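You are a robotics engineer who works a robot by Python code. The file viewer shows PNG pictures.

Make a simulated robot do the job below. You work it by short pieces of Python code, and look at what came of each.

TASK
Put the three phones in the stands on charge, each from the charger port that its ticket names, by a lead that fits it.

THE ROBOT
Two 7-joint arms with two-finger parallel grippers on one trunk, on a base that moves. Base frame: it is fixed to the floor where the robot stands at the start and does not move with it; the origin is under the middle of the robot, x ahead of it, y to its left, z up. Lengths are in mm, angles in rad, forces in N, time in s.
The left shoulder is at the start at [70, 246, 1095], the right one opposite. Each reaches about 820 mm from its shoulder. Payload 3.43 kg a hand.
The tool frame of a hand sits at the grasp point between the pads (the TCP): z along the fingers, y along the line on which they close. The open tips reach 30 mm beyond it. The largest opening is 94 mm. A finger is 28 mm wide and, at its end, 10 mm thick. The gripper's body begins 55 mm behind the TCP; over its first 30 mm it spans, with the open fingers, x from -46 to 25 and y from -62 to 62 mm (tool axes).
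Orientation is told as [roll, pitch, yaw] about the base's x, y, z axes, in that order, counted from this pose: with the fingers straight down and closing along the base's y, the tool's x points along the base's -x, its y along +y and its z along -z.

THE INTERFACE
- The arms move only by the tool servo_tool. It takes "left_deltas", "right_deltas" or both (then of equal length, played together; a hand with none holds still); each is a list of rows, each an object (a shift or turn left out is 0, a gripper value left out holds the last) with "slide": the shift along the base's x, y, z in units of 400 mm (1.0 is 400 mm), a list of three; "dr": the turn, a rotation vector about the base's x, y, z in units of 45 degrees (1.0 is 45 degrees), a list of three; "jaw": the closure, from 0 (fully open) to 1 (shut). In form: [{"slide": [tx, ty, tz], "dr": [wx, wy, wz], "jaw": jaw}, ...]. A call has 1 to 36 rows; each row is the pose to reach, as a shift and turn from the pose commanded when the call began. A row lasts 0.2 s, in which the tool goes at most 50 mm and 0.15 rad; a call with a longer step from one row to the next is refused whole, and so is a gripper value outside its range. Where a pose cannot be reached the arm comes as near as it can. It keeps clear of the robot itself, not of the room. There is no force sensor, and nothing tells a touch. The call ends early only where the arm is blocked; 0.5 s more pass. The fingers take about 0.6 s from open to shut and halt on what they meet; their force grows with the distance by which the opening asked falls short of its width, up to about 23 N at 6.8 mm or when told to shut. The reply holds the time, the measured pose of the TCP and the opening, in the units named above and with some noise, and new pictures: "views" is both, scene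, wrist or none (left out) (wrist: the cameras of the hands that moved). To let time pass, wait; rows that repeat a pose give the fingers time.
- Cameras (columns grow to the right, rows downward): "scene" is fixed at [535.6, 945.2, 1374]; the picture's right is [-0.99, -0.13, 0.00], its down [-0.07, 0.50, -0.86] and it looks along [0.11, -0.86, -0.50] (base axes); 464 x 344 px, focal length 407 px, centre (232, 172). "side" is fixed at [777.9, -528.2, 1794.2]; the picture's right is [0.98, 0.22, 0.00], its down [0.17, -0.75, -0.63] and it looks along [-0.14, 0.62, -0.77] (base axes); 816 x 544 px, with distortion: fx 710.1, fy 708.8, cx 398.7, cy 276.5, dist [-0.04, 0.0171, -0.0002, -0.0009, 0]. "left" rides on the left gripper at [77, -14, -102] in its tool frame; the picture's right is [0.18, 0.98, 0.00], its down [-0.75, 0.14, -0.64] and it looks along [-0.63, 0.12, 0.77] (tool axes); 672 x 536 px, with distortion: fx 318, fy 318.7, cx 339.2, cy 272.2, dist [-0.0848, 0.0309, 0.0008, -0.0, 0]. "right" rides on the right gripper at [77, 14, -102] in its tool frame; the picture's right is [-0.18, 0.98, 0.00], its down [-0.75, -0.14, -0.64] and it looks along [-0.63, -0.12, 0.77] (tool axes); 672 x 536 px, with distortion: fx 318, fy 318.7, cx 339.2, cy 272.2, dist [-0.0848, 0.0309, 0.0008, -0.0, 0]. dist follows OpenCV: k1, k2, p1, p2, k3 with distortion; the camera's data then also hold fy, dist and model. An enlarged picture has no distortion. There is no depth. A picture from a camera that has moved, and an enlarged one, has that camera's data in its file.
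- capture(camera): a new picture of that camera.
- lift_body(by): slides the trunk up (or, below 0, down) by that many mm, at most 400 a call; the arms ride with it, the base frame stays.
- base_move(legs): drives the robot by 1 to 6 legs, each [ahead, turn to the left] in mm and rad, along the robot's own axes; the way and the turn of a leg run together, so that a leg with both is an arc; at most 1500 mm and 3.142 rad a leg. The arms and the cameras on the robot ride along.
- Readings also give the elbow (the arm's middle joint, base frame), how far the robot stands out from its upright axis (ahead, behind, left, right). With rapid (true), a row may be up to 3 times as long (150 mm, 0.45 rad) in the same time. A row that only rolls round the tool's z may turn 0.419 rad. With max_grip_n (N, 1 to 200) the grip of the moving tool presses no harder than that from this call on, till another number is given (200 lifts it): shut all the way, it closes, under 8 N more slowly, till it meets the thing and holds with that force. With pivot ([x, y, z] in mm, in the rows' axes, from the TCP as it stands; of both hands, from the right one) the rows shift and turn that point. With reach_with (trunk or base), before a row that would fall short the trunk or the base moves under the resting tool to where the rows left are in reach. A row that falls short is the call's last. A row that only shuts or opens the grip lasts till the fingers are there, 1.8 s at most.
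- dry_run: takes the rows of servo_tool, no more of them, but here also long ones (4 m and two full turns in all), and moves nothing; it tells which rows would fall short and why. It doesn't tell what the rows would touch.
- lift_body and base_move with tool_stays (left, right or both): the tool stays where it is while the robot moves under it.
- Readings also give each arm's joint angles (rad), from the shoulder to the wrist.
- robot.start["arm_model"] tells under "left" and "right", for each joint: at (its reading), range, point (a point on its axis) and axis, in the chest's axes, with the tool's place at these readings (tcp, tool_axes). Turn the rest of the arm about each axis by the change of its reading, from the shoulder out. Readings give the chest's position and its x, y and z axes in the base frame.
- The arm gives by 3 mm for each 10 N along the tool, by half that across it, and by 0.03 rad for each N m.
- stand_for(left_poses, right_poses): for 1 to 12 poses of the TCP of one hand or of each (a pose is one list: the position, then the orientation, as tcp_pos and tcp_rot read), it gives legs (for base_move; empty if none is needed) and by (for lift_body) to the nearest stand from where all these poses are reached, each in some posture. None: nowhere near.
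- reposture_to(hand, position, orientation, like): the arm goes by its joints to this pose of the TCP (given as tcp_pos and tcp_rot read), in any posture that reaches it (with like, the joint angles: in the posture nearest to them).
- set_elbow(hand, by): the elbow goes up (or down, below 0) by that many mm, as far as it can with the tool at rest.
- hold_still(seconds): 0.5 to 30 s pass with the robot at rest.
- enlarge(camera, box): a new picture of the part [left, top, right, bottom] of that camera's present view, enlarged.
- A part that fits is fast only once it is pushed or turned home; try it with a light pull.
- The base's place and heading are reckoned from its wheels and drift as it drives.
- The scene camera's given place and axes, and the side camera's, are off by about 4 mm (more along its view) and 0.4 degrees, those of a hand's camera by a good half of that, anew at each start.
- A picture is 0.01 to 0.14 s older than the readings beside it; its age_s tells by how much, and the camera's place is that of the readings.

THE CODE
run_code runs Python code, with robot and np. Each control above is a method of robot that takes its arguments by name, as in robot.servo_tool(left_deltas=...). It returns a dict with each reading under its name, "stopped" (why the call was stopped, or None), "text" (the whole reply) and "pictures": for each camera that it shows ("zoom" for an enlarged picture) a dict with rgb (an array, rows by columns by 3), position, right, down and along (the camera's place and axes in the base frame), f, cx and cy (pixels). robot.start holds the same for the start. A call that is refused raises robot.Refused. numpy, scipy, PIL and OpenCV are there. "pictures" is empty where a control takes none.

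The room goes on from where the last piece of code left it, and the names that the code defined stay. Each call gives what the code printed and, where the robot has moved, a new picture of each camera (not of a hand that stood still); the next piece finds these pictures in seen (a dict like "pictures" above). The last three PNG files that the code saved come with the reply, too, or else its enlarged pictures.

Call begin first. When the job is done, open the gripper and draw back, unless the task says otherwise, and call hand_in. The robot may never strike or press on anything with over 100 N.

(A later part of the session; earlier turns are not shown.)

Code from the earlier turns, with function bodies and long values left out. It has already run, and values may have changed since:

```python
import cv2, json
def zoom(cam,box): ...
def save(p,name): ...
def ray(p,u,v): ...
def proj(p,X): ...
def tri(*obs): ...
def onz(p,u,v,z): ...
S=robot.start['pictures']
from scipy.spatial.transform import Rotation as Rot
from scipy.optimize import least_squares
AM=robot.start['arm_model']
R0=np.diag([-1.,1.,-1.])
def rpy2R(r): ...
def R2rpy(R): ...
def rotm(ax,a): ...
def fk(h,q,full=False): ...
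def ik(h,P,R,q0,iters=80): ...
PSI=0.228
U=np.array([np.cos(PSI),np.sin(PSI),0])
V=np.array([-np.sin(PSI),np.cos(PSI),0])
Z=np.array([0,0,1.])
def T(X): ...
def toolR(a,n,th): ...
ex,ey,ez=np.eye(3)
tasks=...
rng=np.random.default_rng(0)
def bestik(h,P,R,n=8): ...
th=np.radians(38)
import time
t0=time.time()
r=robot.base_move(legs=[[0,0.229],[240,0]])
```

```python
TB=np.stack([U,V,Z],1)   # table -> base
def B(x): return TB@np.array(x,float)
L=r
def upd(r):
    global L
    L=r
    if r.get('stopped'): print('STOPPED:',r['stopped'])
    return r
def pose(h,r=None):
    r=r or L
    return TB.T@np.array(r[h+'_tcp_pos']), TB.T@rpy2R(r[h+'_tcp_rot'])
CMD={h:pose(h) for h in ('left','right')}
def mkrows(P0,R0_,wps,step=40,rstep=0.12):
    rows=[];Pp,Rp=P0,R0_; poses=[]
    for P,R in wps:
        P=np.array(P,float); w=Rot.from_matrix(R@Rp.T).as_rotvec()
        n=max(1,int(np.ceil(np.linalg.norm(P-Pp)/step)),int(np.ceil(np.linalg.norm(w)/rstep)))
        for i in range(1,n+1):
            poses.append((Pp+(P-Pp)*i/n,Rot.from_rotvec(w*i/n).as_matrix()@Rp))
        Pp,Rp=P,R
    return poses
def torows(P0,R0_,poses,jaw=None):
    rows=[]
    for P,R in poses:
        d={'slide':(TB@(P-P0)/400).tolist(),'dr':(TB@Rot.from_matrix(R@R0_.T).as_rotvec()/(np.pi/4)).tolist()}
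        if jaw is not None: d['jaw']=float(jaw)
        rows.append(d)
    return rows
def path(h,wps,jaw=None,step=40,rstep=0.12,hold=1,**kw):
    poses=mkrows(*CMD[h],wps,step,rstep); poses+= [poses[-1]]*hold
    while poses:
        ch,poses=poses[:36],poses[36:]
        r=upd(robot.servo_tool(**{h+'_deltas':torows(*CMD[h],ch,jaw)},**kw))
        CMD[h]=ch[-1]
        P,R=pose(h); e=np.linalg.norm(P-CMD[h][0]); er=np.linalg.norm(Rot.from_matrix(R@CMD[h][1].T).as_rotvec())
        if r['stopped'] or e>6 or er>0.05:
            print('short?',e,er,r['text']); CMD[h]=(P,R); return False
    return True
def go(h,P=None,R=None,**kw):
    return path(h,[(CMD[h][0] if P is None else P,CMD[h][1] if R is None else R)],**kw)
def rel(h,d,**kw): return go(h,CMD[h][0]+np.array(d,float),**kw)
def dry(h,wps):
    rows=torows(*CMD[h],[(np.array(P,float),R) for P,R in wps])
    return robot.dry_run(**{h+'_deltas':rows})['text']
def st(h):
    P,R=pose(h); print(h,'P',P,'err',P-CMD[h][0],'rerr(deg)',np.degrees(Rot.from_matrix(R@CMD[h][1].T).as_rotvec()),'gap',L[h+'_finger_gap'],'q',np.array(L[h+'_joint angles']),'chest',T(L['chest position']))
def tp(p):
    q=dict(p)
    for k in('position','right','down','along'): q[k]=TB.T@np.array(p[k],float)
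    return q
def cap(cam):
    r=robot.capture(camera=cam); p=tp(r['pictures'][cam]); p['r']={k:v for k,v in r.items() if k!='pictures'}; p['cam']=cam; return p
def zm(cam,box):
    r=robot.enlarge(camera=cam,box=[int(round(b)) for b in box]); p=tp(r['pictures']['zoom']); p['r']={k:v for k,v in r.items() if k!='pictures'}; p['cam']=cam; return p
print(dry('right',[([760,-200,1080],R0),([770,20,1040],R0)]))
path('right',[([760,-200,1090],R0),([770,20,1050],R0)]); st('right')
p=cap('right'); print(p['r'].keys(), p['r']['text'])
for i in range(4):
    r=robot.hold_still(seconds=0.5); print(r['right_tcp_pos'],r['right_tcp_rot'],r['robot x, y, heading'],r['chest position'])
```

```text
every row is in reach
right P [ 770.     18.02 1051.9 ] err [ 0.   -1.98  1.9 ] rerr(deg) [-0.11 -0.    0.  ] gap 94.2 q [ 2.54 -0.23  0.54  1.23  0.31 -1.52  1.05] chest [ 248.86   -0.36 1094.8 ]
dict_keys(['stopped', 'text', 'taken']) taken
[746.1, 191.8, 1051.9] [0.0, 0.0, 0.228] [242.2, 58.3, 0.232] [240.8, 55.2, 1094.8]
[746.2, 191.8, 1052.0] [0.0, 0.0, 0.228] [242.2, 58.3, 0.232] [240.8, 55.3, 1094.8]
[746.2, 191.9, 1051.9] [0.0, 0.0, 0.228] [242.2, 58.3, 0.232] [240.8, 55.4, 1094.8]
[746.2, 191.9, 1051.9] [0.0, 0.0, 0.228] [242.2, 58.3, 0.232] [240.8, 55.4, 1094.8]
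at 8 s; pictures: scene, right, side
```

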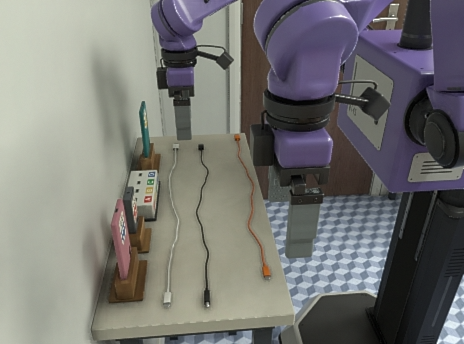

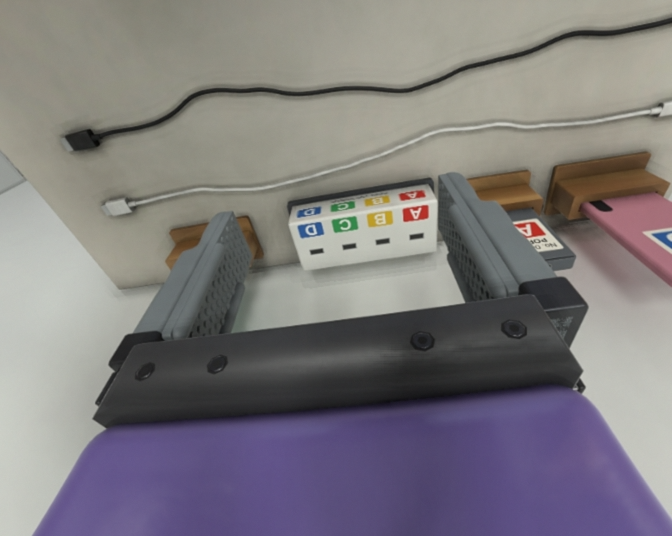

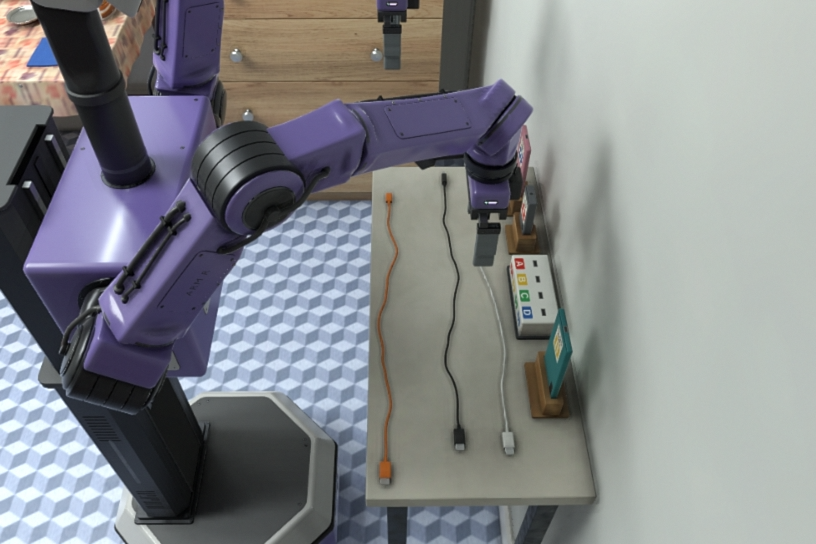

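```python
CMD={h:pose(h) for h in ('left','right')}
EST={'A':np.array([868.8,75.9,894]),'B':np.array([869,42,894.]),'C':np.array([869,8,894.]),'D':np.array([869,-26,894.]),
'pink':np.array([864.2,270,1004]),'grey':np.array([863.8,165,969]),'teal':np.array([863.3,-145,1017])}
SIZE={'left':(672,536),'right':(672,536),'side':(816,544),'scene':(464,344)}
def zat(cam,X,k=6,base=None):
    base=base or cap(cam); c=proj(base,X); W,H=SIZE[cam]; w,h=W/k,H/k
    x0=np.clip(c[0]-w/2,0,W-w); y0=np.clip(c[1]-h/2,0,H-h)
    p=zm(cam,[x0,y0,x0+w,y0+h]); p['L']=L
    return p
def darkblob(p,X,rad_mm=12,show=None):
    c=proj(p,X); dist=np.linalg.norm(X-p['position']); rad=rad_mm*p['f']/dist
    g=cv2.GaussianBlur(p['rgb'].astype(np.float32).max(2),(0,0),0.8)
    yy,xx=np.mgrid[:g.shape[0],:g.shape[1]]; roi=(xx-c[0])**2+(yy-c[1])**2<rad**2
    lo=np.percentile(g[roi],1); hi=np.percentile(g[roi],70)
    m=((g<lo+0.45*(hi-lo))).astype(np.uint8)
    n,lab,stt,cen=cv2.connectedComponentsWithStats(m,connectivity=4)
    best=None
    for i in range(1,n):
        a=stt[i,4]/(p['f']/dist)**2
        if 3<a<110 and np.linalg.norm(cen[i]-c)<rad:
            s=np.linalg.norm(cen[i]-c)
            if best is None or s<best[0]: best=(s,i,a)
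    if best is None: return None
    i=best[1]; cnt=max(cv2.findContours((lab==i).astype(np.uint8),cv2.RETR_EXTERNAL,cv2.CHAIN_APPROX_NONE)[0],key=len)[:,0]
    return cen[i],best[2],cnt
def mosaic(ims,cols=2,scale=1):
    ims=[i['rgb'] if isinstance(i,dict) else i for i in ims]
    h=max(i.shape[0] for i in ims); w=max(i.shape[1] for i in ims); rows=(len(ims)+cols-1)//cols
    M=np.zeros((h*rows,w*cols,3),np.uint8)
    for k,i in enumerate(ims): M[k//cols*h:k//cols*h+i.shape[0],k%cols*w:k%cols*w+i.shape[1]]=i
    return cv2.resize(M,None,fx=scale,fy=scale,interpolation=cv2.INTER_AREA) if scale!=1 else M
def mark(p,pts,col=(255,0,0),px=False,im=None):
    im=np.ascontiguousarray(p['rgb'].copy()) if im is None else im
    for X in pts:
        c=X if px else proj(p,X)
        cv2.drawMarker(im,(int(round(c[0])),int(round(c[1]))),col,cv2.MARKER_CROSS,12,1)
    return im
b=cap('right')
p1=zat('right',(EST['A']+EST['B'])/2,base=b); p2=zat('right',(EST['C']+EST['D'])/2,base=b)
for p,ks in((p1,'AB'),(p2,'CD')):
    for k in ks:
        d=darkblob(p,EST[k]); print(k,d[:2],onz(p,*d[0],894))
save(mosaic([mark(p1,[EST['A'],EST['B']]),mark(p2,[EST['C'],EST['D']])]),'a.png')
save(zat('right',[795,-232,856],base=b),'b.png')
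print({k:v for k,v in p1.items() if k not in('rgb','L')})
```

```text
A (array([441.72, 297.59]), np.float64(66.92219748935082)) [877.44  76.56 894.  ]
B (array([240.17, 328.27]), np.float64(63.577823836022965)) [877.47  43.14 894.  ]
C (array([457.49, 293.82]), np.float64(61.62529050350328)) [877.43   9.65 894.  ]
D (array([262.96, 323.49]), np.float64(61.09973939566118)) [877.47 -23.88 894.  ]
{'position': array([ 693.67,   33.68, 1154.2 ]), 'right': array([ 0.18,  0.98, -0.  ]), 'down': array([ 0.75, -0.14,  0.64]), 'along': array([ 0.63, -0.12, -0.77]), 'f': 1873.0, 'cx': -16.2, 'cy': 509.4, 'age_s': 0.033, 'r': {'stopped': None, 'text': '5.89 times; it has an f, cx and cy of its own', '5.89 times; it has an f, cx and cy of its own': ''}, 'cam': 'right'}
at 8 s; pictures: a.png, b.png
```

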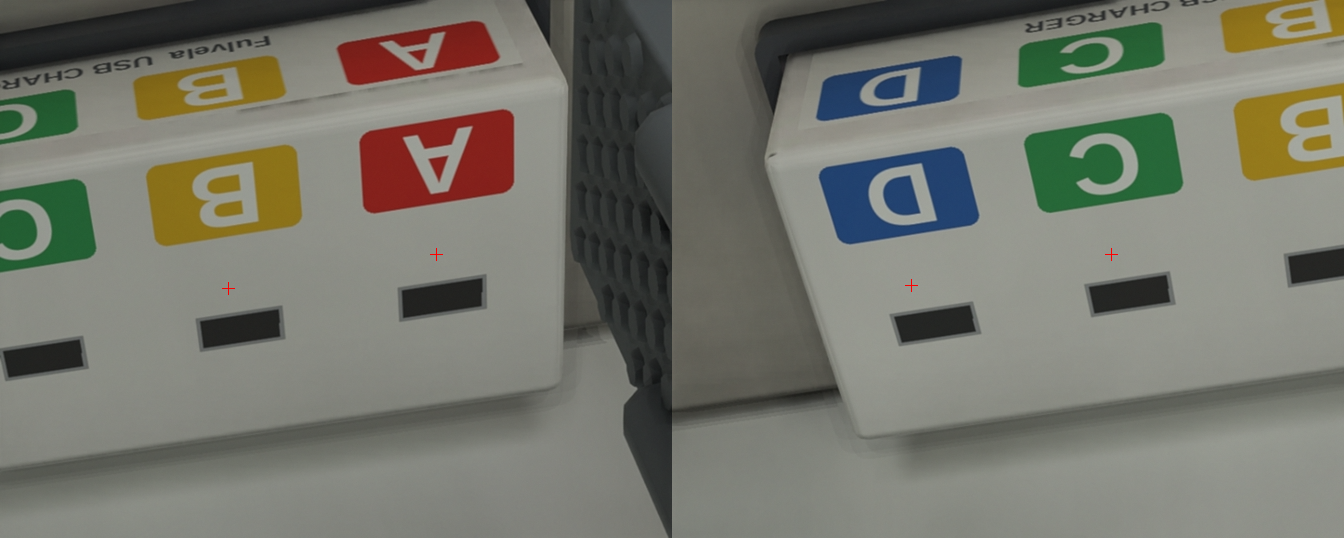

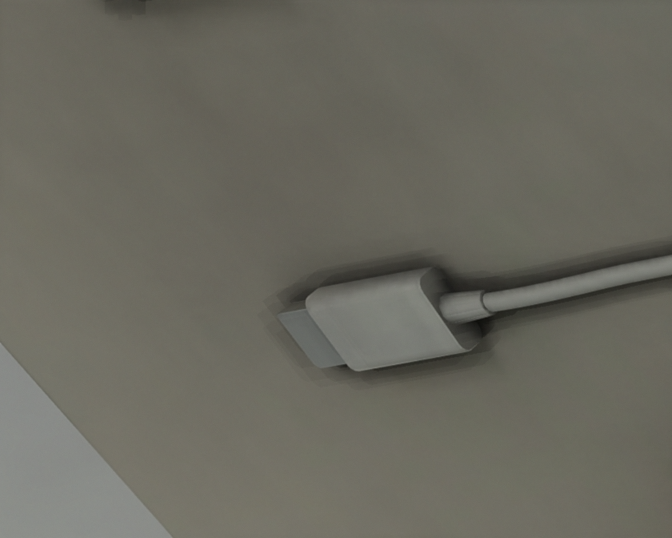

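```python
for k in 'ABCD': EST[k][0]=876
def Rz(d): return rotm(ez,np.radians(d))
def Rins(d): return toolR(-ez,-ex,np.radians(d))
OBS=[]
def survey(h,keys,rad=10):
    upd(robot.hold_still(seconds=0.6))
    b=cap(h); ims=[]
    for k in keys:
        c=proj(b,EST[k])
        if not(20<c[0]<650 and 20<c[1]<330): print(k,'out'); continue
        p=zat(h,EST[k],base=b); d=darkblob(p,EST[k],rad)
        if d is None: print(k,'none'); ims.append(p['rgb']); continue
        q={kk:vv for kk,vv in p.items() if kk!='rgb'}
        OBS.append(dict(h=h,k=k,p=q,uv=d[0],cnt=d[2],area=d[1],pose=pose(h)))
        print(len(OBS)-1,k,d[0],round(d[1],1),onz(p,*d[0],EST[k][2]))
        ims.append(mark(p,[d[0]],px=True))
    return ims
ims=survey('right','ABCD')
views=[([815,20,1010],R0),([780,20,1000],Rins(38)),([800,0,960],Rins(38)),([790,0,1000],Rz(35)@Rins(20)),([790,30,1010],Rz(-15)@Rins(20))]
print(dry('right',views))
for P,R in views:
    if not go('right',P,R): break
    st('right'); ims+=survey('right','ABCD')
save(mosaic(ims,cols=4,scale=0.35),'a.png')
```

```text
0 A [333.67 277.3 ] 68.7 [877.46  76.57 894.  ]
1 B [342.72 276.74] 65.0 [877.51  43.15 894.  ]
2 C [348.91 275.96] 63.2 [877.44   9.64 894.  ]
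3 D [353.49 275.59] 62.7 [877.48 -23.88 894.  ]
every row is in reach
right P [ 815.71   23.02 1012.  ] err [0.71 3.02 2.  ] rerr(deg) [ 0. -0.  0.] gap 94.2 q [ 2.31 -0.26  0.52  1.02  0.22 -1.54  1.05] chest [ 247.26   -0.6  1095.  ]
4 A [344.6  275.01] 72.0 [876.67  77.68 894.  ]
5 B [349.03 272.84] 67.3 [876.63  44.39 894.  ]
6 C [359.01 271.11] 65.3 [876.64  11.01 894.  ]
7 D [363.09 271.13] 65.5 [876.69 -22.44 894.  ]
right P [780.43  20.94 998.  ] err [ 0.43  0.94 -2.  ] rerr(deg) [ 0.18 -0.1   0.26] gap 94.2 q [ 2.58 -0.07  0.75  1.79 -1.08 -0.81  1.79] chest [ 248.97    0.54 1095.1 ]
8 A [329.46 271.02] 54.7 [875.13  76.12 894.  ]
9 B [342.05 270.66] 50.9 [875.25  43.02 894.  ]
10 C [349.33 267.76] 49.2 [875.22   9.88 894.  ]
11 D [357.52 267.65] 49.2 [875.34 -23.31 894.  ]
right P [800.19   1.26 958.2 ] err [ 0.19  1.26 -1.8 ] rerr(deg) [ 0.09 -0.1   0.19] gap 94.2 q [ 2.51 -0.1   0.66  1.78 -1.22 -0.71  1.84] chest [ 248.87    0.56 1094.8 ]
A none
12 B [328.82 253.98] 40.0 [871.14  41.72 894.  ]
13 C [340.1  252.98] 37.5 [871.06   9.24 894.  ]
14 D [354.11 248.96] 36.7 [871.15 -23.24 894.  ]
right P [790.12   3.4  998.4 ] err [ 0.12  3.4  -1.6 ] rerr(deg) [ 0.06 -0.09  0.24] gap 94.2 q [ 2.27  0.27  0.98  1.62 -0.76 -1.09  0.78] chest [ 249.51    1.13 1095.3 ]
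15 A [317.65 265.4 ] 49.1 [875.27  73.12 894.  ]
16 B [328.09 265.32] 51.3 [875.25  40.27 894.  ]
17 C [336.07 268.17] 55.4 [875.28   7.48 894.  ]
18 D [350.5  272.49] 62.6 [875.29 -25.36 894.  ]
right P [ 791.31   31.56 1010.3 ] err [1.31 1.56 0.3 ] rerr(deg) [ 0.19  0.07 -0.07] gap 94.2 q [ 2.42 -0.1   0.81  1.42 -0.5  -1.24  1.68] chest [ 249.66    0.89 1095.7 ]
19 A [335.44 272.8 ] 69.8 [875.88  76.65 894.  ]
20 B [342.51 269.37] 62.0 [875.87  43.46 894.  ]
21 C [350.23 265.55] 57.1 [875.77  10.17 894.  ]
22 D [357.23 264.5 ] 54.5 [875.75 -23.07 894.  ]
at 21 s; pictures: scene, right, side, a.png
```

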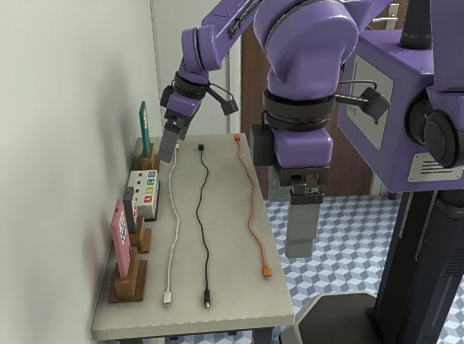

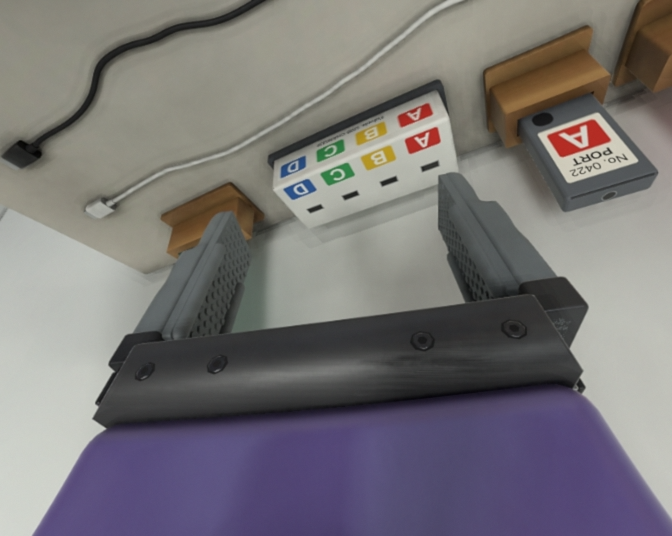

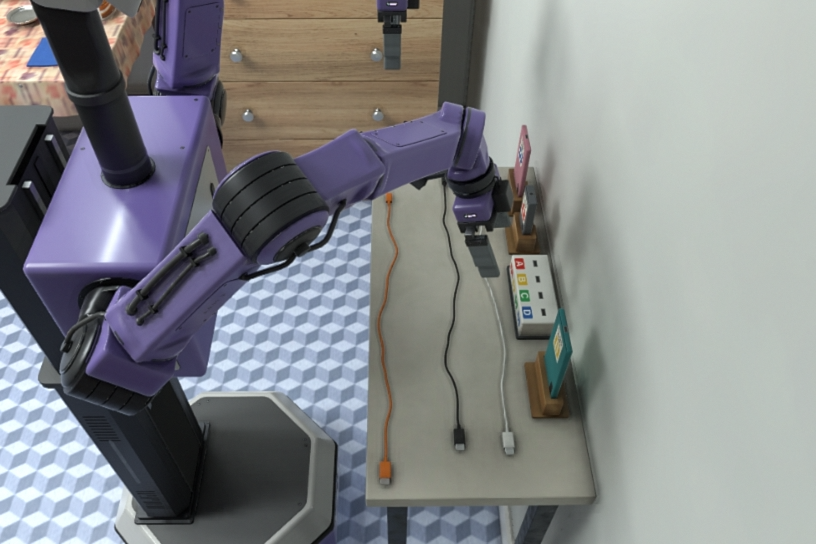

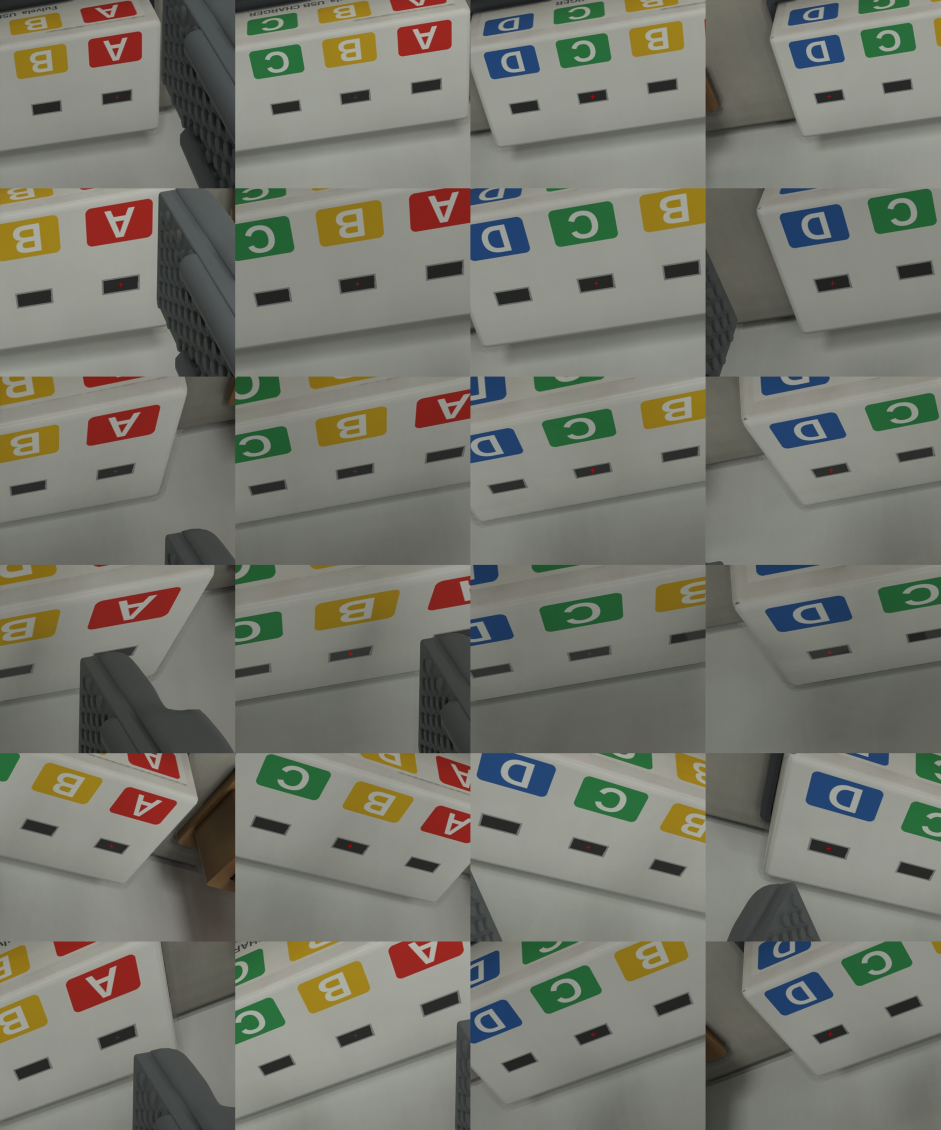

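```python
HE={'left':np.zeros(6),'right':np.zeros(6),'side':np.zeros(6),'scene':np.zeros(6)}
def corr(p,d=None):
    d=HE[p['cam']] if d is None else d
    M=np.stack([p['right'],p['down'],p['along']],1)
    u_,s_,vt=np.linalg.svd(M); M=u_@vt
    q=dict(p); q['position']=p['position']+M@d[:3]; M2=M@Rot.from_rotvec(d[3:]/1000).as_matrix()
    q['right'],q['down'],q['along']=M2.T
    return q
def bundle(obs,h,prior=(2.5,5)):
    keys=sorted({o['k'] for o in obs})
    def res(x):
        out=[]
        for o in obs:
            X=x[6+3*keys.index(o['k']):][:3]; p=corr(o['p'],x[:6])
            out+=list((proj(p,X)-o['uv'])*np.linalg.norm(X-p['position'])/p['f']/0.2)
        return np.r_[out,x[:3]/prior[0],x[3:6]/prior[1]]
    s=least_squares(res,np.r_[np.zeros(6),np.concatenate([EST[k] for k in keys])],loss='soft_l1')
    cov=np.linalg.inv(s.jac.T@s.jac)
    print('HE',s.x[:6],'sd',np.sqrt(np.diag(cov))[:6])
    for i,k in enumerate(keys): print(k,s.x[6+3*i:][:3],np.sqrt(np.diag(cov))[6+3*i:][:3])
    print((s.fun[:-6]*0.2).reshape(-1,2).T)
    return s.x[:6],{k:s.x[6+3*i:][:3] for i,k in enumerate(keys)}
he,pts=bundle(OBS,'right')
for o in OBS[::4]:
    P,R=o['pose']; p=o['p']; print(R.T@(p['position']-P),R.T@p['along'])
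```

```text
HE [-0.02  7.99 -1.74 17.54 -1.94  3.55] sd [0.93 0.86 0.92 2.18 2.21 3.2 ]
A [881.31  76.8  892.64] [0.7  0.58 0.7 ]
B [880.9   42.79 892.88] [0.54 0.51 0.56]
C [880.71   8.57 892.77] [0.48 0.43 0.58]
D [880.39 -25.53 892.93] [0.47 0.43 0.58]
[[ 0.03  0.05 -0.09 -0.17 -1.38 -1.19 -1.23 -1.18 -0.85 -0.32 -0.15  0.08 -0.09  0.12  0.36  0.35  0.43  0.12 -0.03  0.22  0.5   0.6   0.64]
 [-0.08 -0.14 -0.09 -0.09  0.13  0.09  0.05  0.01 -0.15 -0.14 -0.18 -0.15 -0.02 -0.02  0.08  0.69  0.51  0.1  -0.16 -0.04  0.03  0.15  0.34]]
[  76.6    15.41 -102.3 ] [-0.63 -0.12  0.77]
[  77.33   14.45 -100.9 ] [-0.63 -0.12  0.77]
[  75.56   13.77 -102.69] [-0.63 -0.12  0.77]
[  76.97   13.63 -102.77] [-0.63 -0.12  0.77]
[  77.6    12.28 -101.83] [-0.63 -0.12  0.77]
[  76.84   14.17 -102.59] [-0.63 -0.12  0.77]
at 21 s; pictures: none, as the robot has not moved
```

```python
go('right',[800,10,980],Rins(38))
b=cap('right'); c=proj(b,[880,8.6,893]); box=[c[0]-56,c[1]-45,c[0]+56,c[1]+45]
def probe(tag):
    p=zm('right',box); d=darkblob(p,np.array([874,9,894.]),12); P,R=pose('right')
    print(tag,'cmd',CMD['right'][0],'tcp',P,'cam',p['position'],'al',np.round(p['along'],4).tolist(),'px',d[0],'->',onz(p,*d[0],894)[:2])
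probe('0'); probe('0')
upd(robot.hold_still(seconds=1)); probe('h')
for d in ([0,0,0],[0,1,0],[0,1,0],[0,-1,0],[0,-1,0],[0,0,-1],[0,0,1],[1,0,0],[-1,0,0],[0,0,30],[0,0,-30],[0,0.3,0],[0,0.3,0],[0,-0.3,0],[0,-0.3,0]):
    rel('right',d)
    if d[2]!=30: probe(str(d))
print(np.linalg.norm(b['position']-pose('right')[0]))
```

```text
0 cmd [800.  10. 980.] tcp [801.92  12.26 979.5 ] cam [ 677.16   24.48 1013.1 ] al [0.9702, -0.1167, -0.2124] px [329.04 257.84] -> [874.75   8.67]
0 cmd [800.  10. 980.] tcp [801.92  12.26 979.5 ] cam [ 677.16   24.48 1013.1 ] al [0.9702, -0.1167, -0.2124] px [329.1  257.84] -> [874.75   8.68]
h cmd [800.  10. 980.] tcp [802.    12.14 979.5 ] cam [ 677.18   24.57 1013.1 ] al [0.9701, -0.1174, -0.2126] px [330.64 257.91] -> [874.72   8.79]
[0, 0, 0] cmd [800.  10. 980.] tcp [802.    12.14 979.5 ] cam [ 677.16   24.48 1013.1 ] al [0.9701, -0.1174, -0.2126] px [330.68 257.94] -> [874.71   8.71]
[0, 1, 0] cmd [800.  11. 980.] tcp [799.33  12.14 979.3 ] cam [ 676.76   24.98 1011.7 ] al [0.9702, -0.1166, -0.2126] px [323.78 263.13] -> [872.94   8.89]
[0, 1, 0] cmd [800.  12. 980.] tcp [800.63  12.87 979.1 ] cam [ 677.05   27.99 1011.6 ] al [0.97, -0.1183, -0.2123] px [314.71 264.57] -> [873.01  10.25]
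[0, -1, 0] cmd [800.  11. 980.] tcp [800.64  12.45 978.8 ] cam [ 676.94   27.5  1011.4 ] al [0.9701, -0.1179, -0.2124] px [316.99 266.58] -> [873.06  10.06]
[0, -1, 0] cmd [800.  10. 980.] tcp [800.57  12.16 978.3 ] cam [ 676.81   24.76 1011.1 ] al [0.97, -0.1178, -0.213] px [326.01 265.12] -> [872.27   8.61]
[0, 0, -1] cmd [800.  10. 979.] tcp [800.4   11.89 977.3 ] cam [ 676.06   25.04 1011.3 ] al [0.9705, -0.117, -0.2109] px [334.43 264.65] -> [873.01   9.85]
[0, 0, 1] cmd [800.  10. 980.] tcp [800.36  11.7  977.3 ] cam [ 676.11   24.82 1011.3 ] al [0.9705, -0.1171, -0.2109] px [336.92 264.07] -> [873.04   9.91]
[1, 0, 0] cmd [801.  10. 980.] tcp [801.08  11.73 977.4 ] cam [ 678.68   24.84 1011.5 ] al [0.9699, -0.118, -0.213] px [335.91 262.25] -> [874.58   9.78]
[-1, 0, 0] cmd [800.  10. 980.] tcp [801.19  11.3  978.8 ] cam [ 677.29   26.39 1012.4 ] al [0.97, -0.1182, -0.2123] px [334.76 259.14] -> [874.31  11.2 ]
[0, 0, -30] cmd [800.  10. 980.] tcp [801.59  12.13 978.5 ] cam [ 675.97   25.57 1012.4 ] al [0.9699, -0.1169, -0.2138] px [328.94 265.64] -> [873.44   9.68]
[0, 0.3, 0] cmd [800.   10.3 980. ] tcp [801.39  12.18 978.6 ] cam [ 675.78   25.62 1012.4 ] al [0.9699, -0.1169, -0.2138] px [328.57 266.16] -> [873.34   9.66]
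[0, 0.3, 0] cmd [800.   10.6 980. ] tcp [801.61  12.23 978.5 ] cam [ 675.92   25.79 1012.4 ] al [0.9698, -0.117, -0.2138] px [327.44 266.21] -> [873.45   9.69]
[0, -0.3, 0] cmd [800.   10.3 980. ] tcp [801.63  12.33 978.4 ] cam [ 675.92   25.79 1012.3 ] al [0.9698, -0.117, -0.2138] px [326.72 267.28] -> [873.48   9.58]
[0, -0.3, 0] cmd [800.  10. 980.] tcp [800.96  12.07 978.3 ] cam [ 678.08   25.8  1010.7 ] al [0.9698, -0.1167, -0.214] px [332.16 264.46] -> [872.52  10.67]
129.19523985039066
at 33 s; pictures: scene, right, side, 103_zoom.png, 105_zoom.png, 107_zoom.png
```

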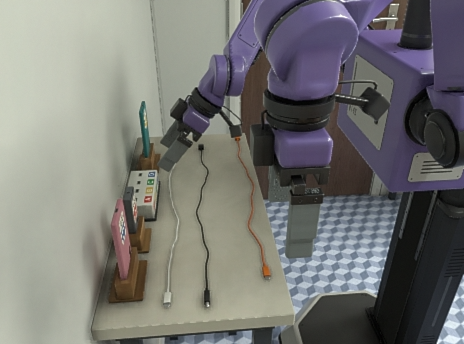

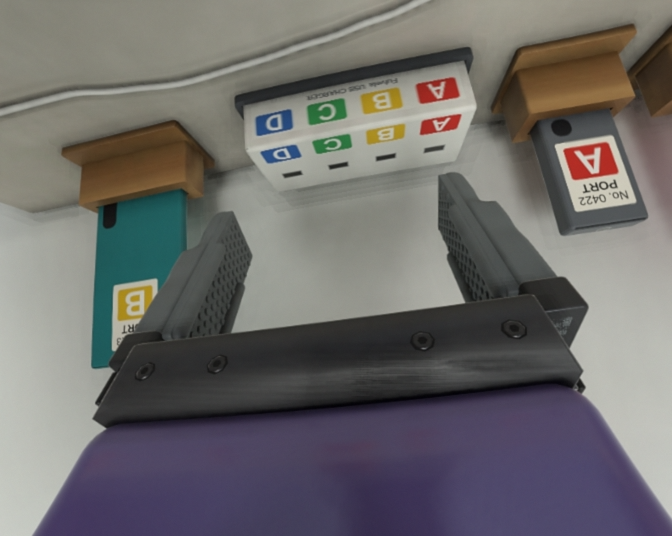

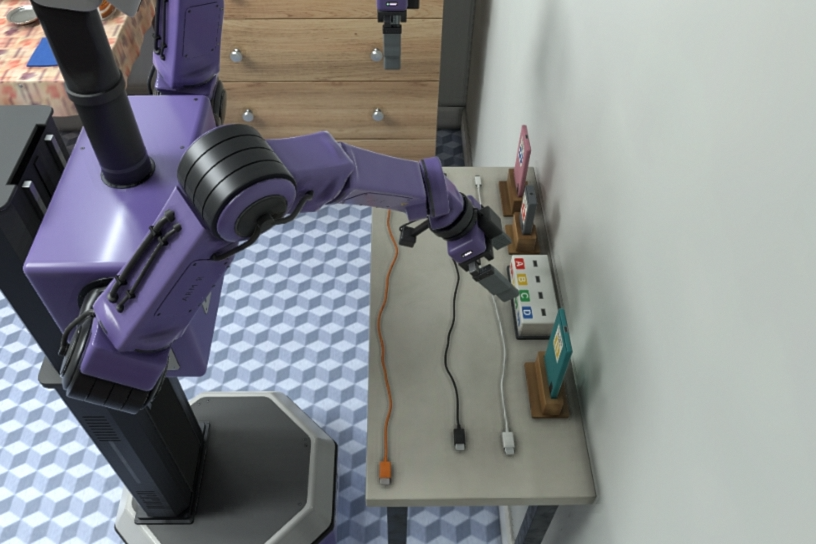

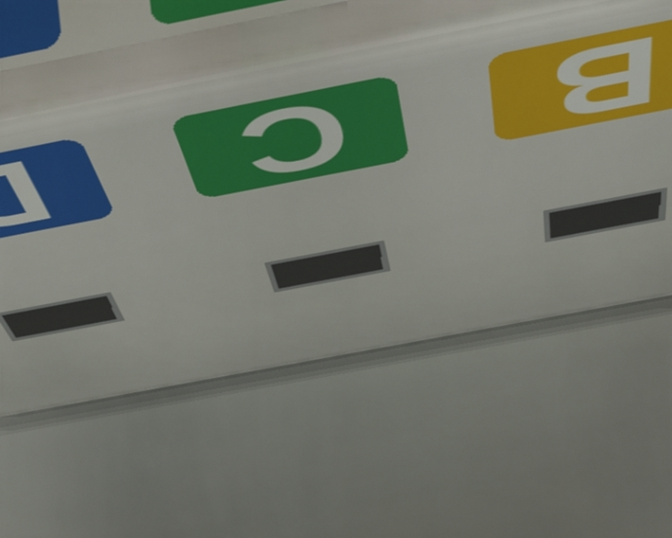

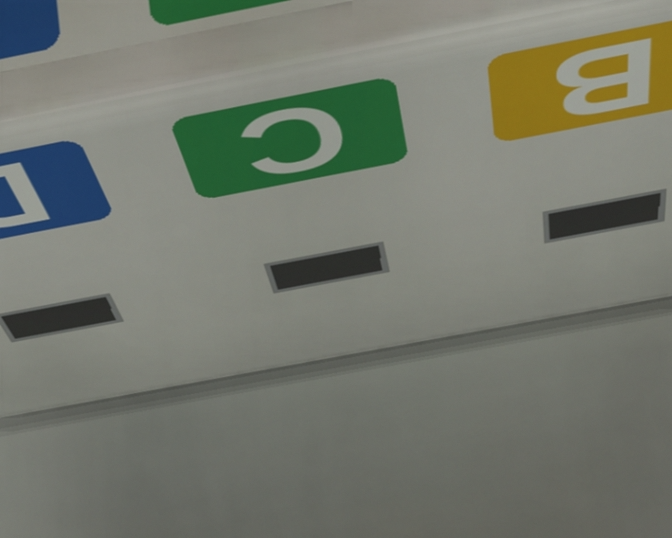

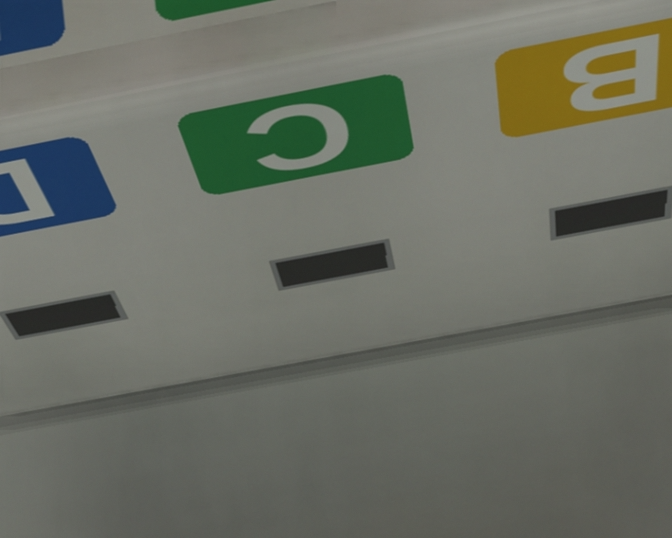

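```python
TH=np.radians(33)
RpR=toolR(-ey,ez,TH)
wps=[([750,-40,1020],Rins(15)),([736,-140,1020],Rz(60)@R0),([736,-190,990],toolR(-ey,ez,np.radians(65))),([736,-195,950],RpR)]
print(dry('right',wps))
path('right',wps,jaw=0.55); st('right')
b=cap('right'); pa=zat('right',[736,-225,855],base=b); save(pa,'a.png')
```

```text
every row is in reach
right P [ 735.71 -192.58  948.1 ] err [-0.29  2.42 -1.9 ] rerr(deg) [-0.07 -0.12 -0.03] gap 42.3 q [ 2.22  0.04  0.67  1.64 -0.51 -2.16  0.29] chest [ 249.77    0.04 1096.6 ]
at 38 s; pictures: scene, right, side, a.png
```

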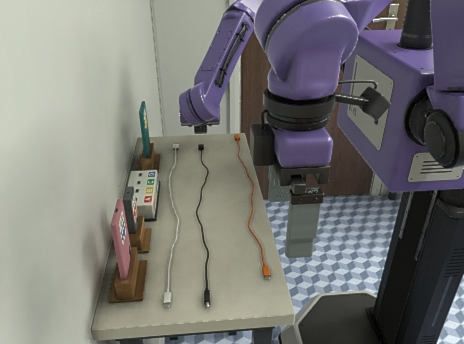

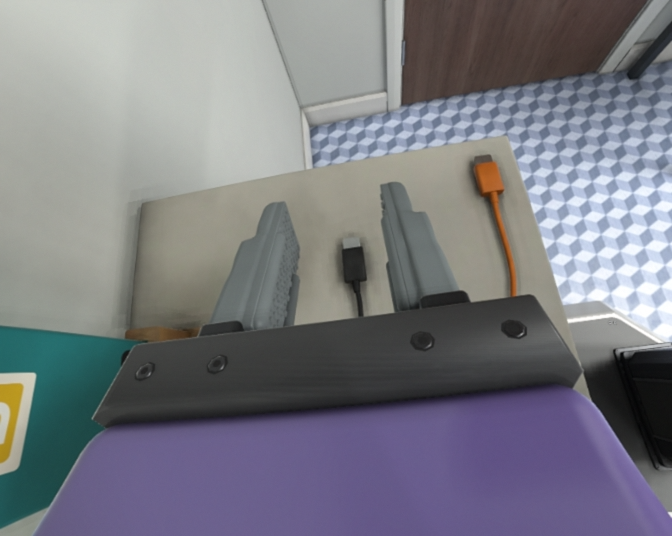

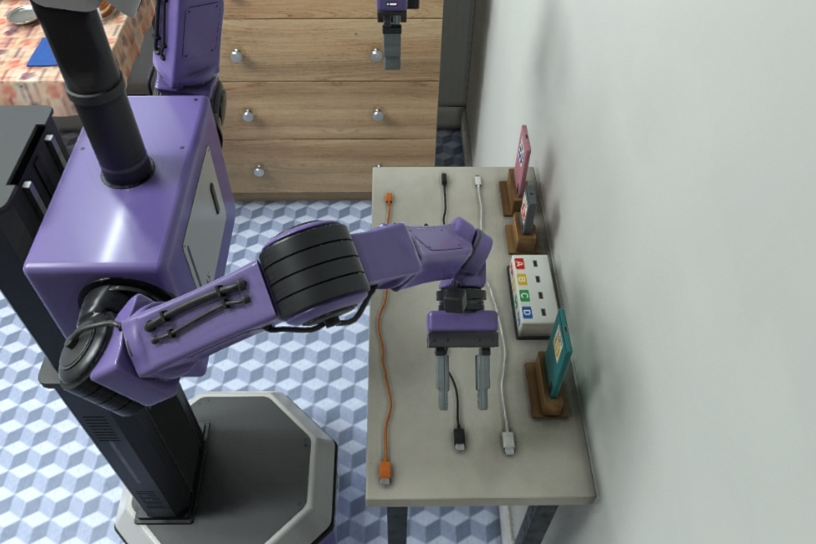

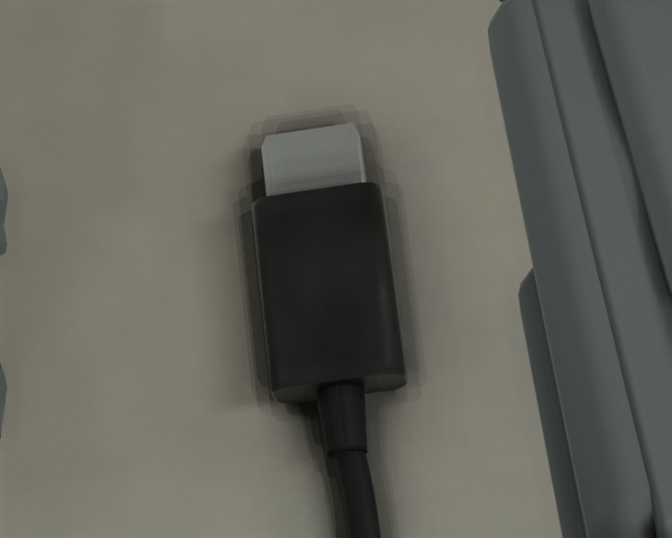

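```python
PV=[pa]
for P,R in [([736,-250,935],RpR),([736,-200,940],toolR(-ey,ez,np.radians(80))),([736,-195,905],RpR)]:
    go('right',P,R); st('right'); upd(robot.hold_still(seconds=0.5))
    PV.append(zat('right',[736,-225,855]))
save(mosaic(PV[1:3]),'a.png'); save(PV[3],'b.png')
sz=zm('side',[400,380,536,470]); save(sz,'c.png')
```

```text
right P [ 739.12 -247.36  933.8 ] err [ 3.12  2.64 -1.2 ] rerr(deg) [-0.07 -0.06 -0.12] gap 42.3 q [ 2.21  0.19  0.62  1.73 -0.66 -2.11  0.26] chest [ 249.31    1.59 1094.6 ]
right P [ 736.23 -198.75  938.2 ] err [ 0.23  1.25 -1.8 ] rerr(deg) [-0.08  0.17  0.15] gap 42.3 q [ 2.16  0.69  0.95  1.84 -0.77 -1.7  -0.08] chest [ 248.59   -0.19 1096.9 ]
right P [ 736.57 -192.88  904.8 ] err [ 0.57  2.12 -0.2 ] rerr(deg) [-0.07  0.09  0.15] gap 42.3 q [ 2.12  0.03  0.64  1.61 -0.58 -2.09  0.3 ] chest [ 248.83   -0.04 1094.2 ]
at 45 s; pictures: scene, right, side, a.png, b.png, c.png
```

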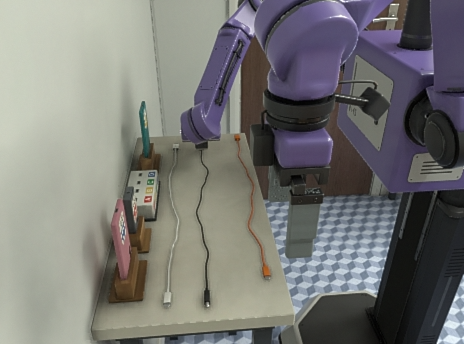

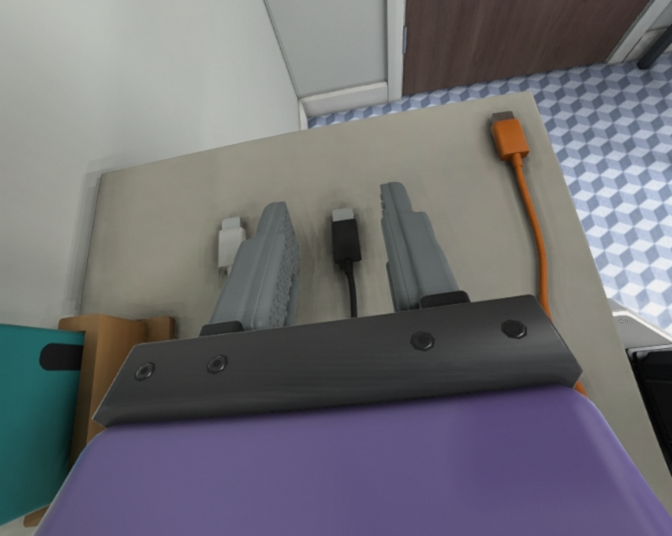

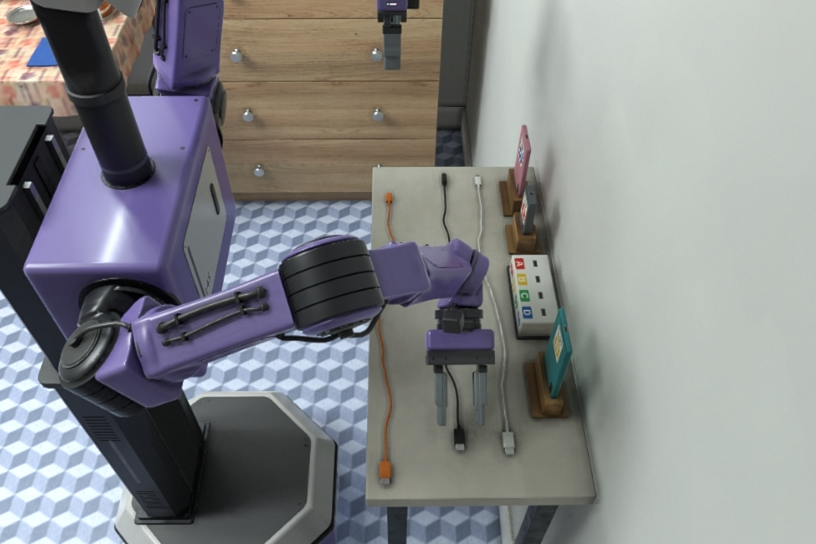

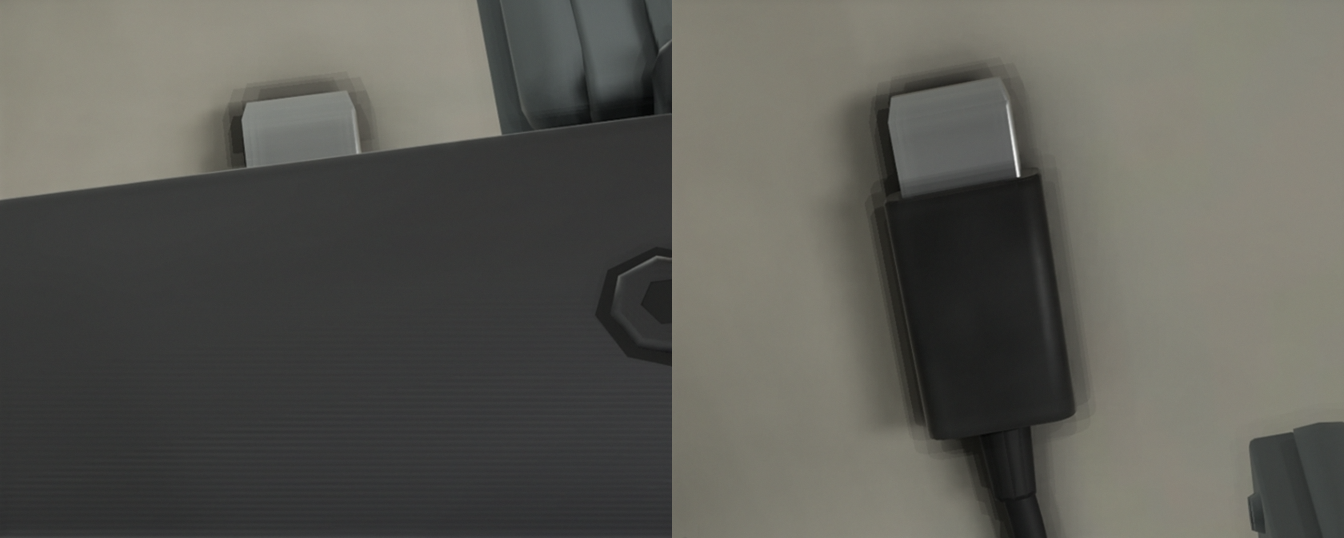

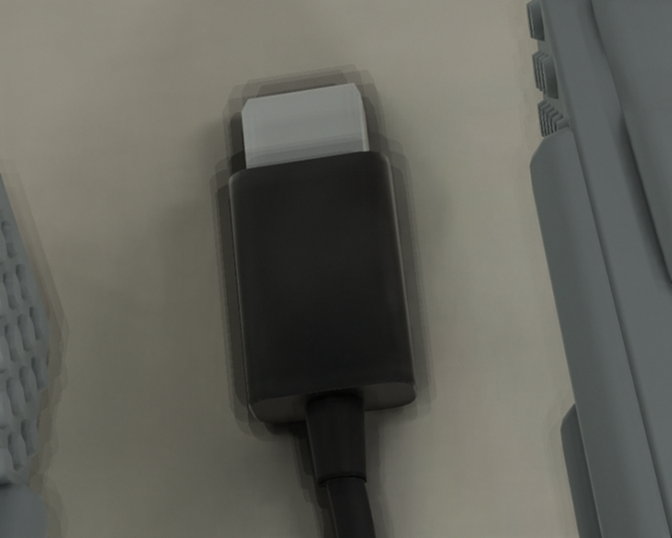

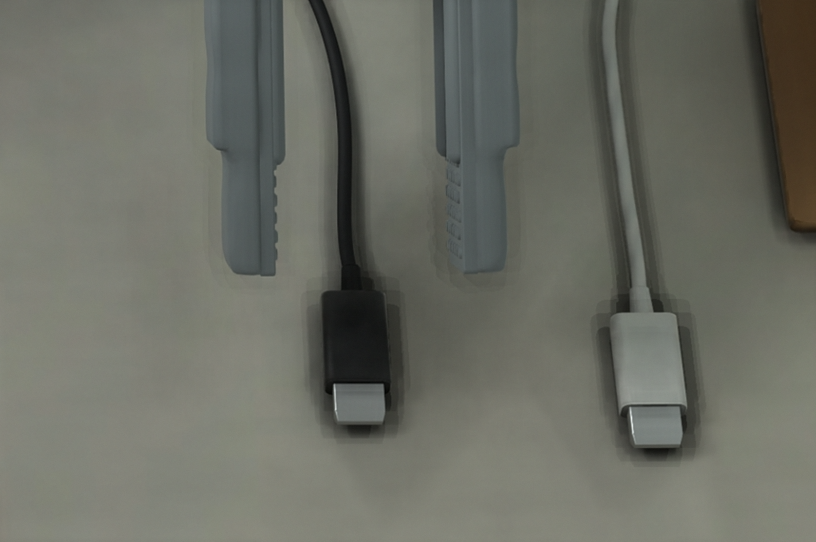

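```python
def addobs(h,k,p,uv,est):
    EST.setdefault(k,np.array(est,float))
    OBS.append(dict(h=h,k=k,p={kk:vv for kk,vv in p.items() if kk!='rgb'},uv=np.array(uv,float),pose=pose(h,p['L'])))
for k,uvs in {'t1':[(266,136),(248,102),(222,96),(246,99)],'t2':[(354,123),(346,91),(327,77),(354,84)]}.items():
    for p,uv in zip(PV,uvs): addobs('right',k,p,uv,[736,-245,856])
MOUNT={'right':np.array([77,14,-102.]),'left':np.array([77,-14,-102.])}
def bundle2(obs,h,prior=(2.2,4.5),fix=None):
    keys=sorted({o['k'] for o in obs}); vk=[tuple(np.round(o['pose'][0],2)) for o in obs]; views=sorted(set(vk))
    nk=len(keys)
    def cam(o,x,vi):
        P,R=o['pose']; p=dict(o['p']); p['position']=0.5*(p['position']+P+R@MOUNT[h])+x[6+3*nk+6*vi:][:3]
        d=x[:6].copy(); d[3:]+=x[6+3*nk+6*vi+3:][:3]
        return corr(p,d)
    def res(x):
        out=[]
        for o,v in zip(obs,vk):
            X=x[6+3*keys.index(o['k']):][:3]; p=cam(o,x,views.index(v))
            out+=list((proj(p,X)-o['uv'])*np.linalg.norm(X-p['position'])/p['f']/0.12)
        vv=x[6+3*nk:].reshape(-1,6)
        return np.r_[out,x[:3]/prior[0],x[3:6]/prior[1],(vv[:,:3]/0.55).ravel(),(vv[:,3:]/0.8).ravel()]
    s=least_squares(res,np.r_[np.zeros(6),np.concatenate([EST[k] for k in keys]),np.zeros(6*len(views))])
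    sd=np.sqrt(np.diag(np.linalg.inv(s.jac.T@s.jac)))
    print('HE',s.x[:6],'sd',sd[:6],'chi2',2*s.cost,'dof',len(s.fun)-len(s.x))
    for i,k in enumerate(keys): print(k,s.x[6+3*i:][:3],sd[6+3*i:][:3])
    print(s.x[6+3*nk:].reshape(-1,6)[:,:3].T)
    return s.x[:6],{k:s.x[6+3*i:][:3] for i,k in enumerate(keys)}
he,pts=bundle2([o for o in OBS if o['h']=='right'],'right')
HE['right']=he
def cc(p):
    h=p['cam']; q=dict(p)
    if h in MOUNT and 'L' in p:
        P,R=pose(h,p['L']); q['position']=0.5*(p['position']+P+R@MOUNT[h])
    return corr(q)
zt=(pts['t1'][2]+pts['t2'][2])/2
for p,uvs in [(PV[3],[(229,178),(391,155),(249,400),(414,384),(308,159),(333,392)]),(PV[2],[(213,200),(369,174),(257,430),(403,410),(289,186),(331,431)])]:
    print([onz(cc(p),*uv,zt+(0.5 if i<4 else 2)) for i,uv in enumerate(uvs)])
```

```text
HE [ 0.56  1.02 -0.76  0.73  2.87 -0.61] sd [1.31 1.01 1.12 2.61 3.11 3.47] chi2 27.085647461022617 dof 44
A [880.36  78.61 890.28] [0.84 1.06 1.26]
B [880.26  44.58 890.47] [0.81 1.   1.24]
C [880.16  10.56 890.59] [0.81 0.97 1.24]
D [880.09 -23.41 890.75] [0.82 0.99 1.24]
t1 [ 742.26 -242.01  855.35] [1.06 0.97 1.37]
t2 [ 731.54 -241.85  855.27] [1.05 0.97 1.37]
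[[ 0.69 -0.33  0.19 -0.55 -0.22  0.02 -0.   -0.17  0.15  0.23]
 [-0.21  0.04  0.1   0.07  0.46  0.03 -0.51  0.61  0.22 -0.8 ]
 [ 0.03  0.16 -0.22  0.03 -0.27 -0.18  0.74  0.03  0.32 -0.64]]
[array([ 744.66, -233.65,  855.81]), array([ 728.41, -233.39,  855.81]), array([ 744.83, -210.13,  855.81]), array([ 728.98, -209.37,  855.81]), array([ 736.48, -233.61,  857.31]), array([ 736.59, -209.19,  857.31])]
[array([ 745.3 , -232.96,  855.81]), array([ 729.48, -232.61,  855.81]), array([ 745.52, -209.74,  855.81]), array([ 729.88, -209.15,  855.81]), array([ 737.42, -233.09,  857.31]), array([ 737.66, -208.65,  857.31])]
at 45 s; pictures: none, as the robot has not moved
```

```python
for k in 'ABCD': EST[k]=pts[k].copy()
CMD['right']=(CMD['right'][0]+[0.75,2.06,-1.0],CMD['right'][1])
go('right',[737,-197.3,884],RpR,jaw=0.65)
b=cap('right'); c=proj(cc(b),[737,-236,856]); box=[c[0]-56,c[1]-45,c[0]+56,c[1]+45]
def gray(p): return cv2.cvtColor(p['rgb'],cv2.COLOR_RGB2GRAY).astype(np.float32)
def track(p0,p1,c,hw=(70,50)):
    g0,g1=gray(p0),gray(p1); x,y=int(c[0]),int(c[1]); t=g0[y-hw[1]:y+hw[1],x-hw[0]:x+hw[0]]
    m=cv2.matchTemplate(g1,t,cv2.TM_CCOEFF_NORMED); j,i=np.unravel_index(m.argmax(),m.shape)
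    def sub(a,b_,c_): return 0.5*(a-c_)/(a-2*b_+c_)
    dx=sub(*m[j,i-1:i+2]) if 0<i<m.shape[1]-1 else 0; dy=sub(*m[j-1:j+2,i]) if 0<j<m.shape[0]-1 else 0
    return np.array([i+dx-(x-hw[0]),j+dy-(y-hw[1]),m.max()])
p0=zm('right',box); s0=zm('side',[400,380,536,470]); prev=np.zeros(3)
for z in (883,882,881,880,879,878,877):
    go('right',[737,-197.3,z]); p=zm('right',box); t=track(p0,p,(336,250),(100,70)); print(z,t,t-prev,pose('right')[0],L['right_tcp_rot']); prev=t
save(p,'a.png'); save(zm('side',[400,380,536,470]),'b.png')
```

```text
883 [10.09 -7.47  1.  ] [10.09 -7.47  1.  ] [ 736.63 -198.33  882.2 ] [0.001, 0.994, 1.8]
882 [ 10.9  -15.49   0.99] [ 0.81 -8.03 -0.  ] [ 736.77 -197.75  881.5 ] [0.001, 0.994, 1.8]
881 [  9.69 -21.98   0.99] [-1.21 -6.48 -0.  ] [ 736.42 -198.39  880.2 ] [0.001, 0.994, 1.8]
880 [  8.49 -29.2    0.98] [-1.2  -7.22 -0.01] [ 737.47 -197.4   879.5 ] [0.001, 0.994, 1.8]
879 [  7.96 -36.66   0.97] [-0.53 -7.46 -0.01] [ 738.55 -197.14  878.5 ] [0.001, 0.994, 1.8]
878 [  7.81 -37.79   0.97] [-0.15 -1.13 -0.  ] [ 738.58 -197.04  878.4 ] [0.001, 0.994, 1.8]
877 [  7.27 -37.51   0.97] [-0.54  0.28 -0.  ] [ 738.55 -197.14  878.2 ] [0.001, 0.998, 1.797]
at 50 s; pictures: scene, right, side, a.png, b.png
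```

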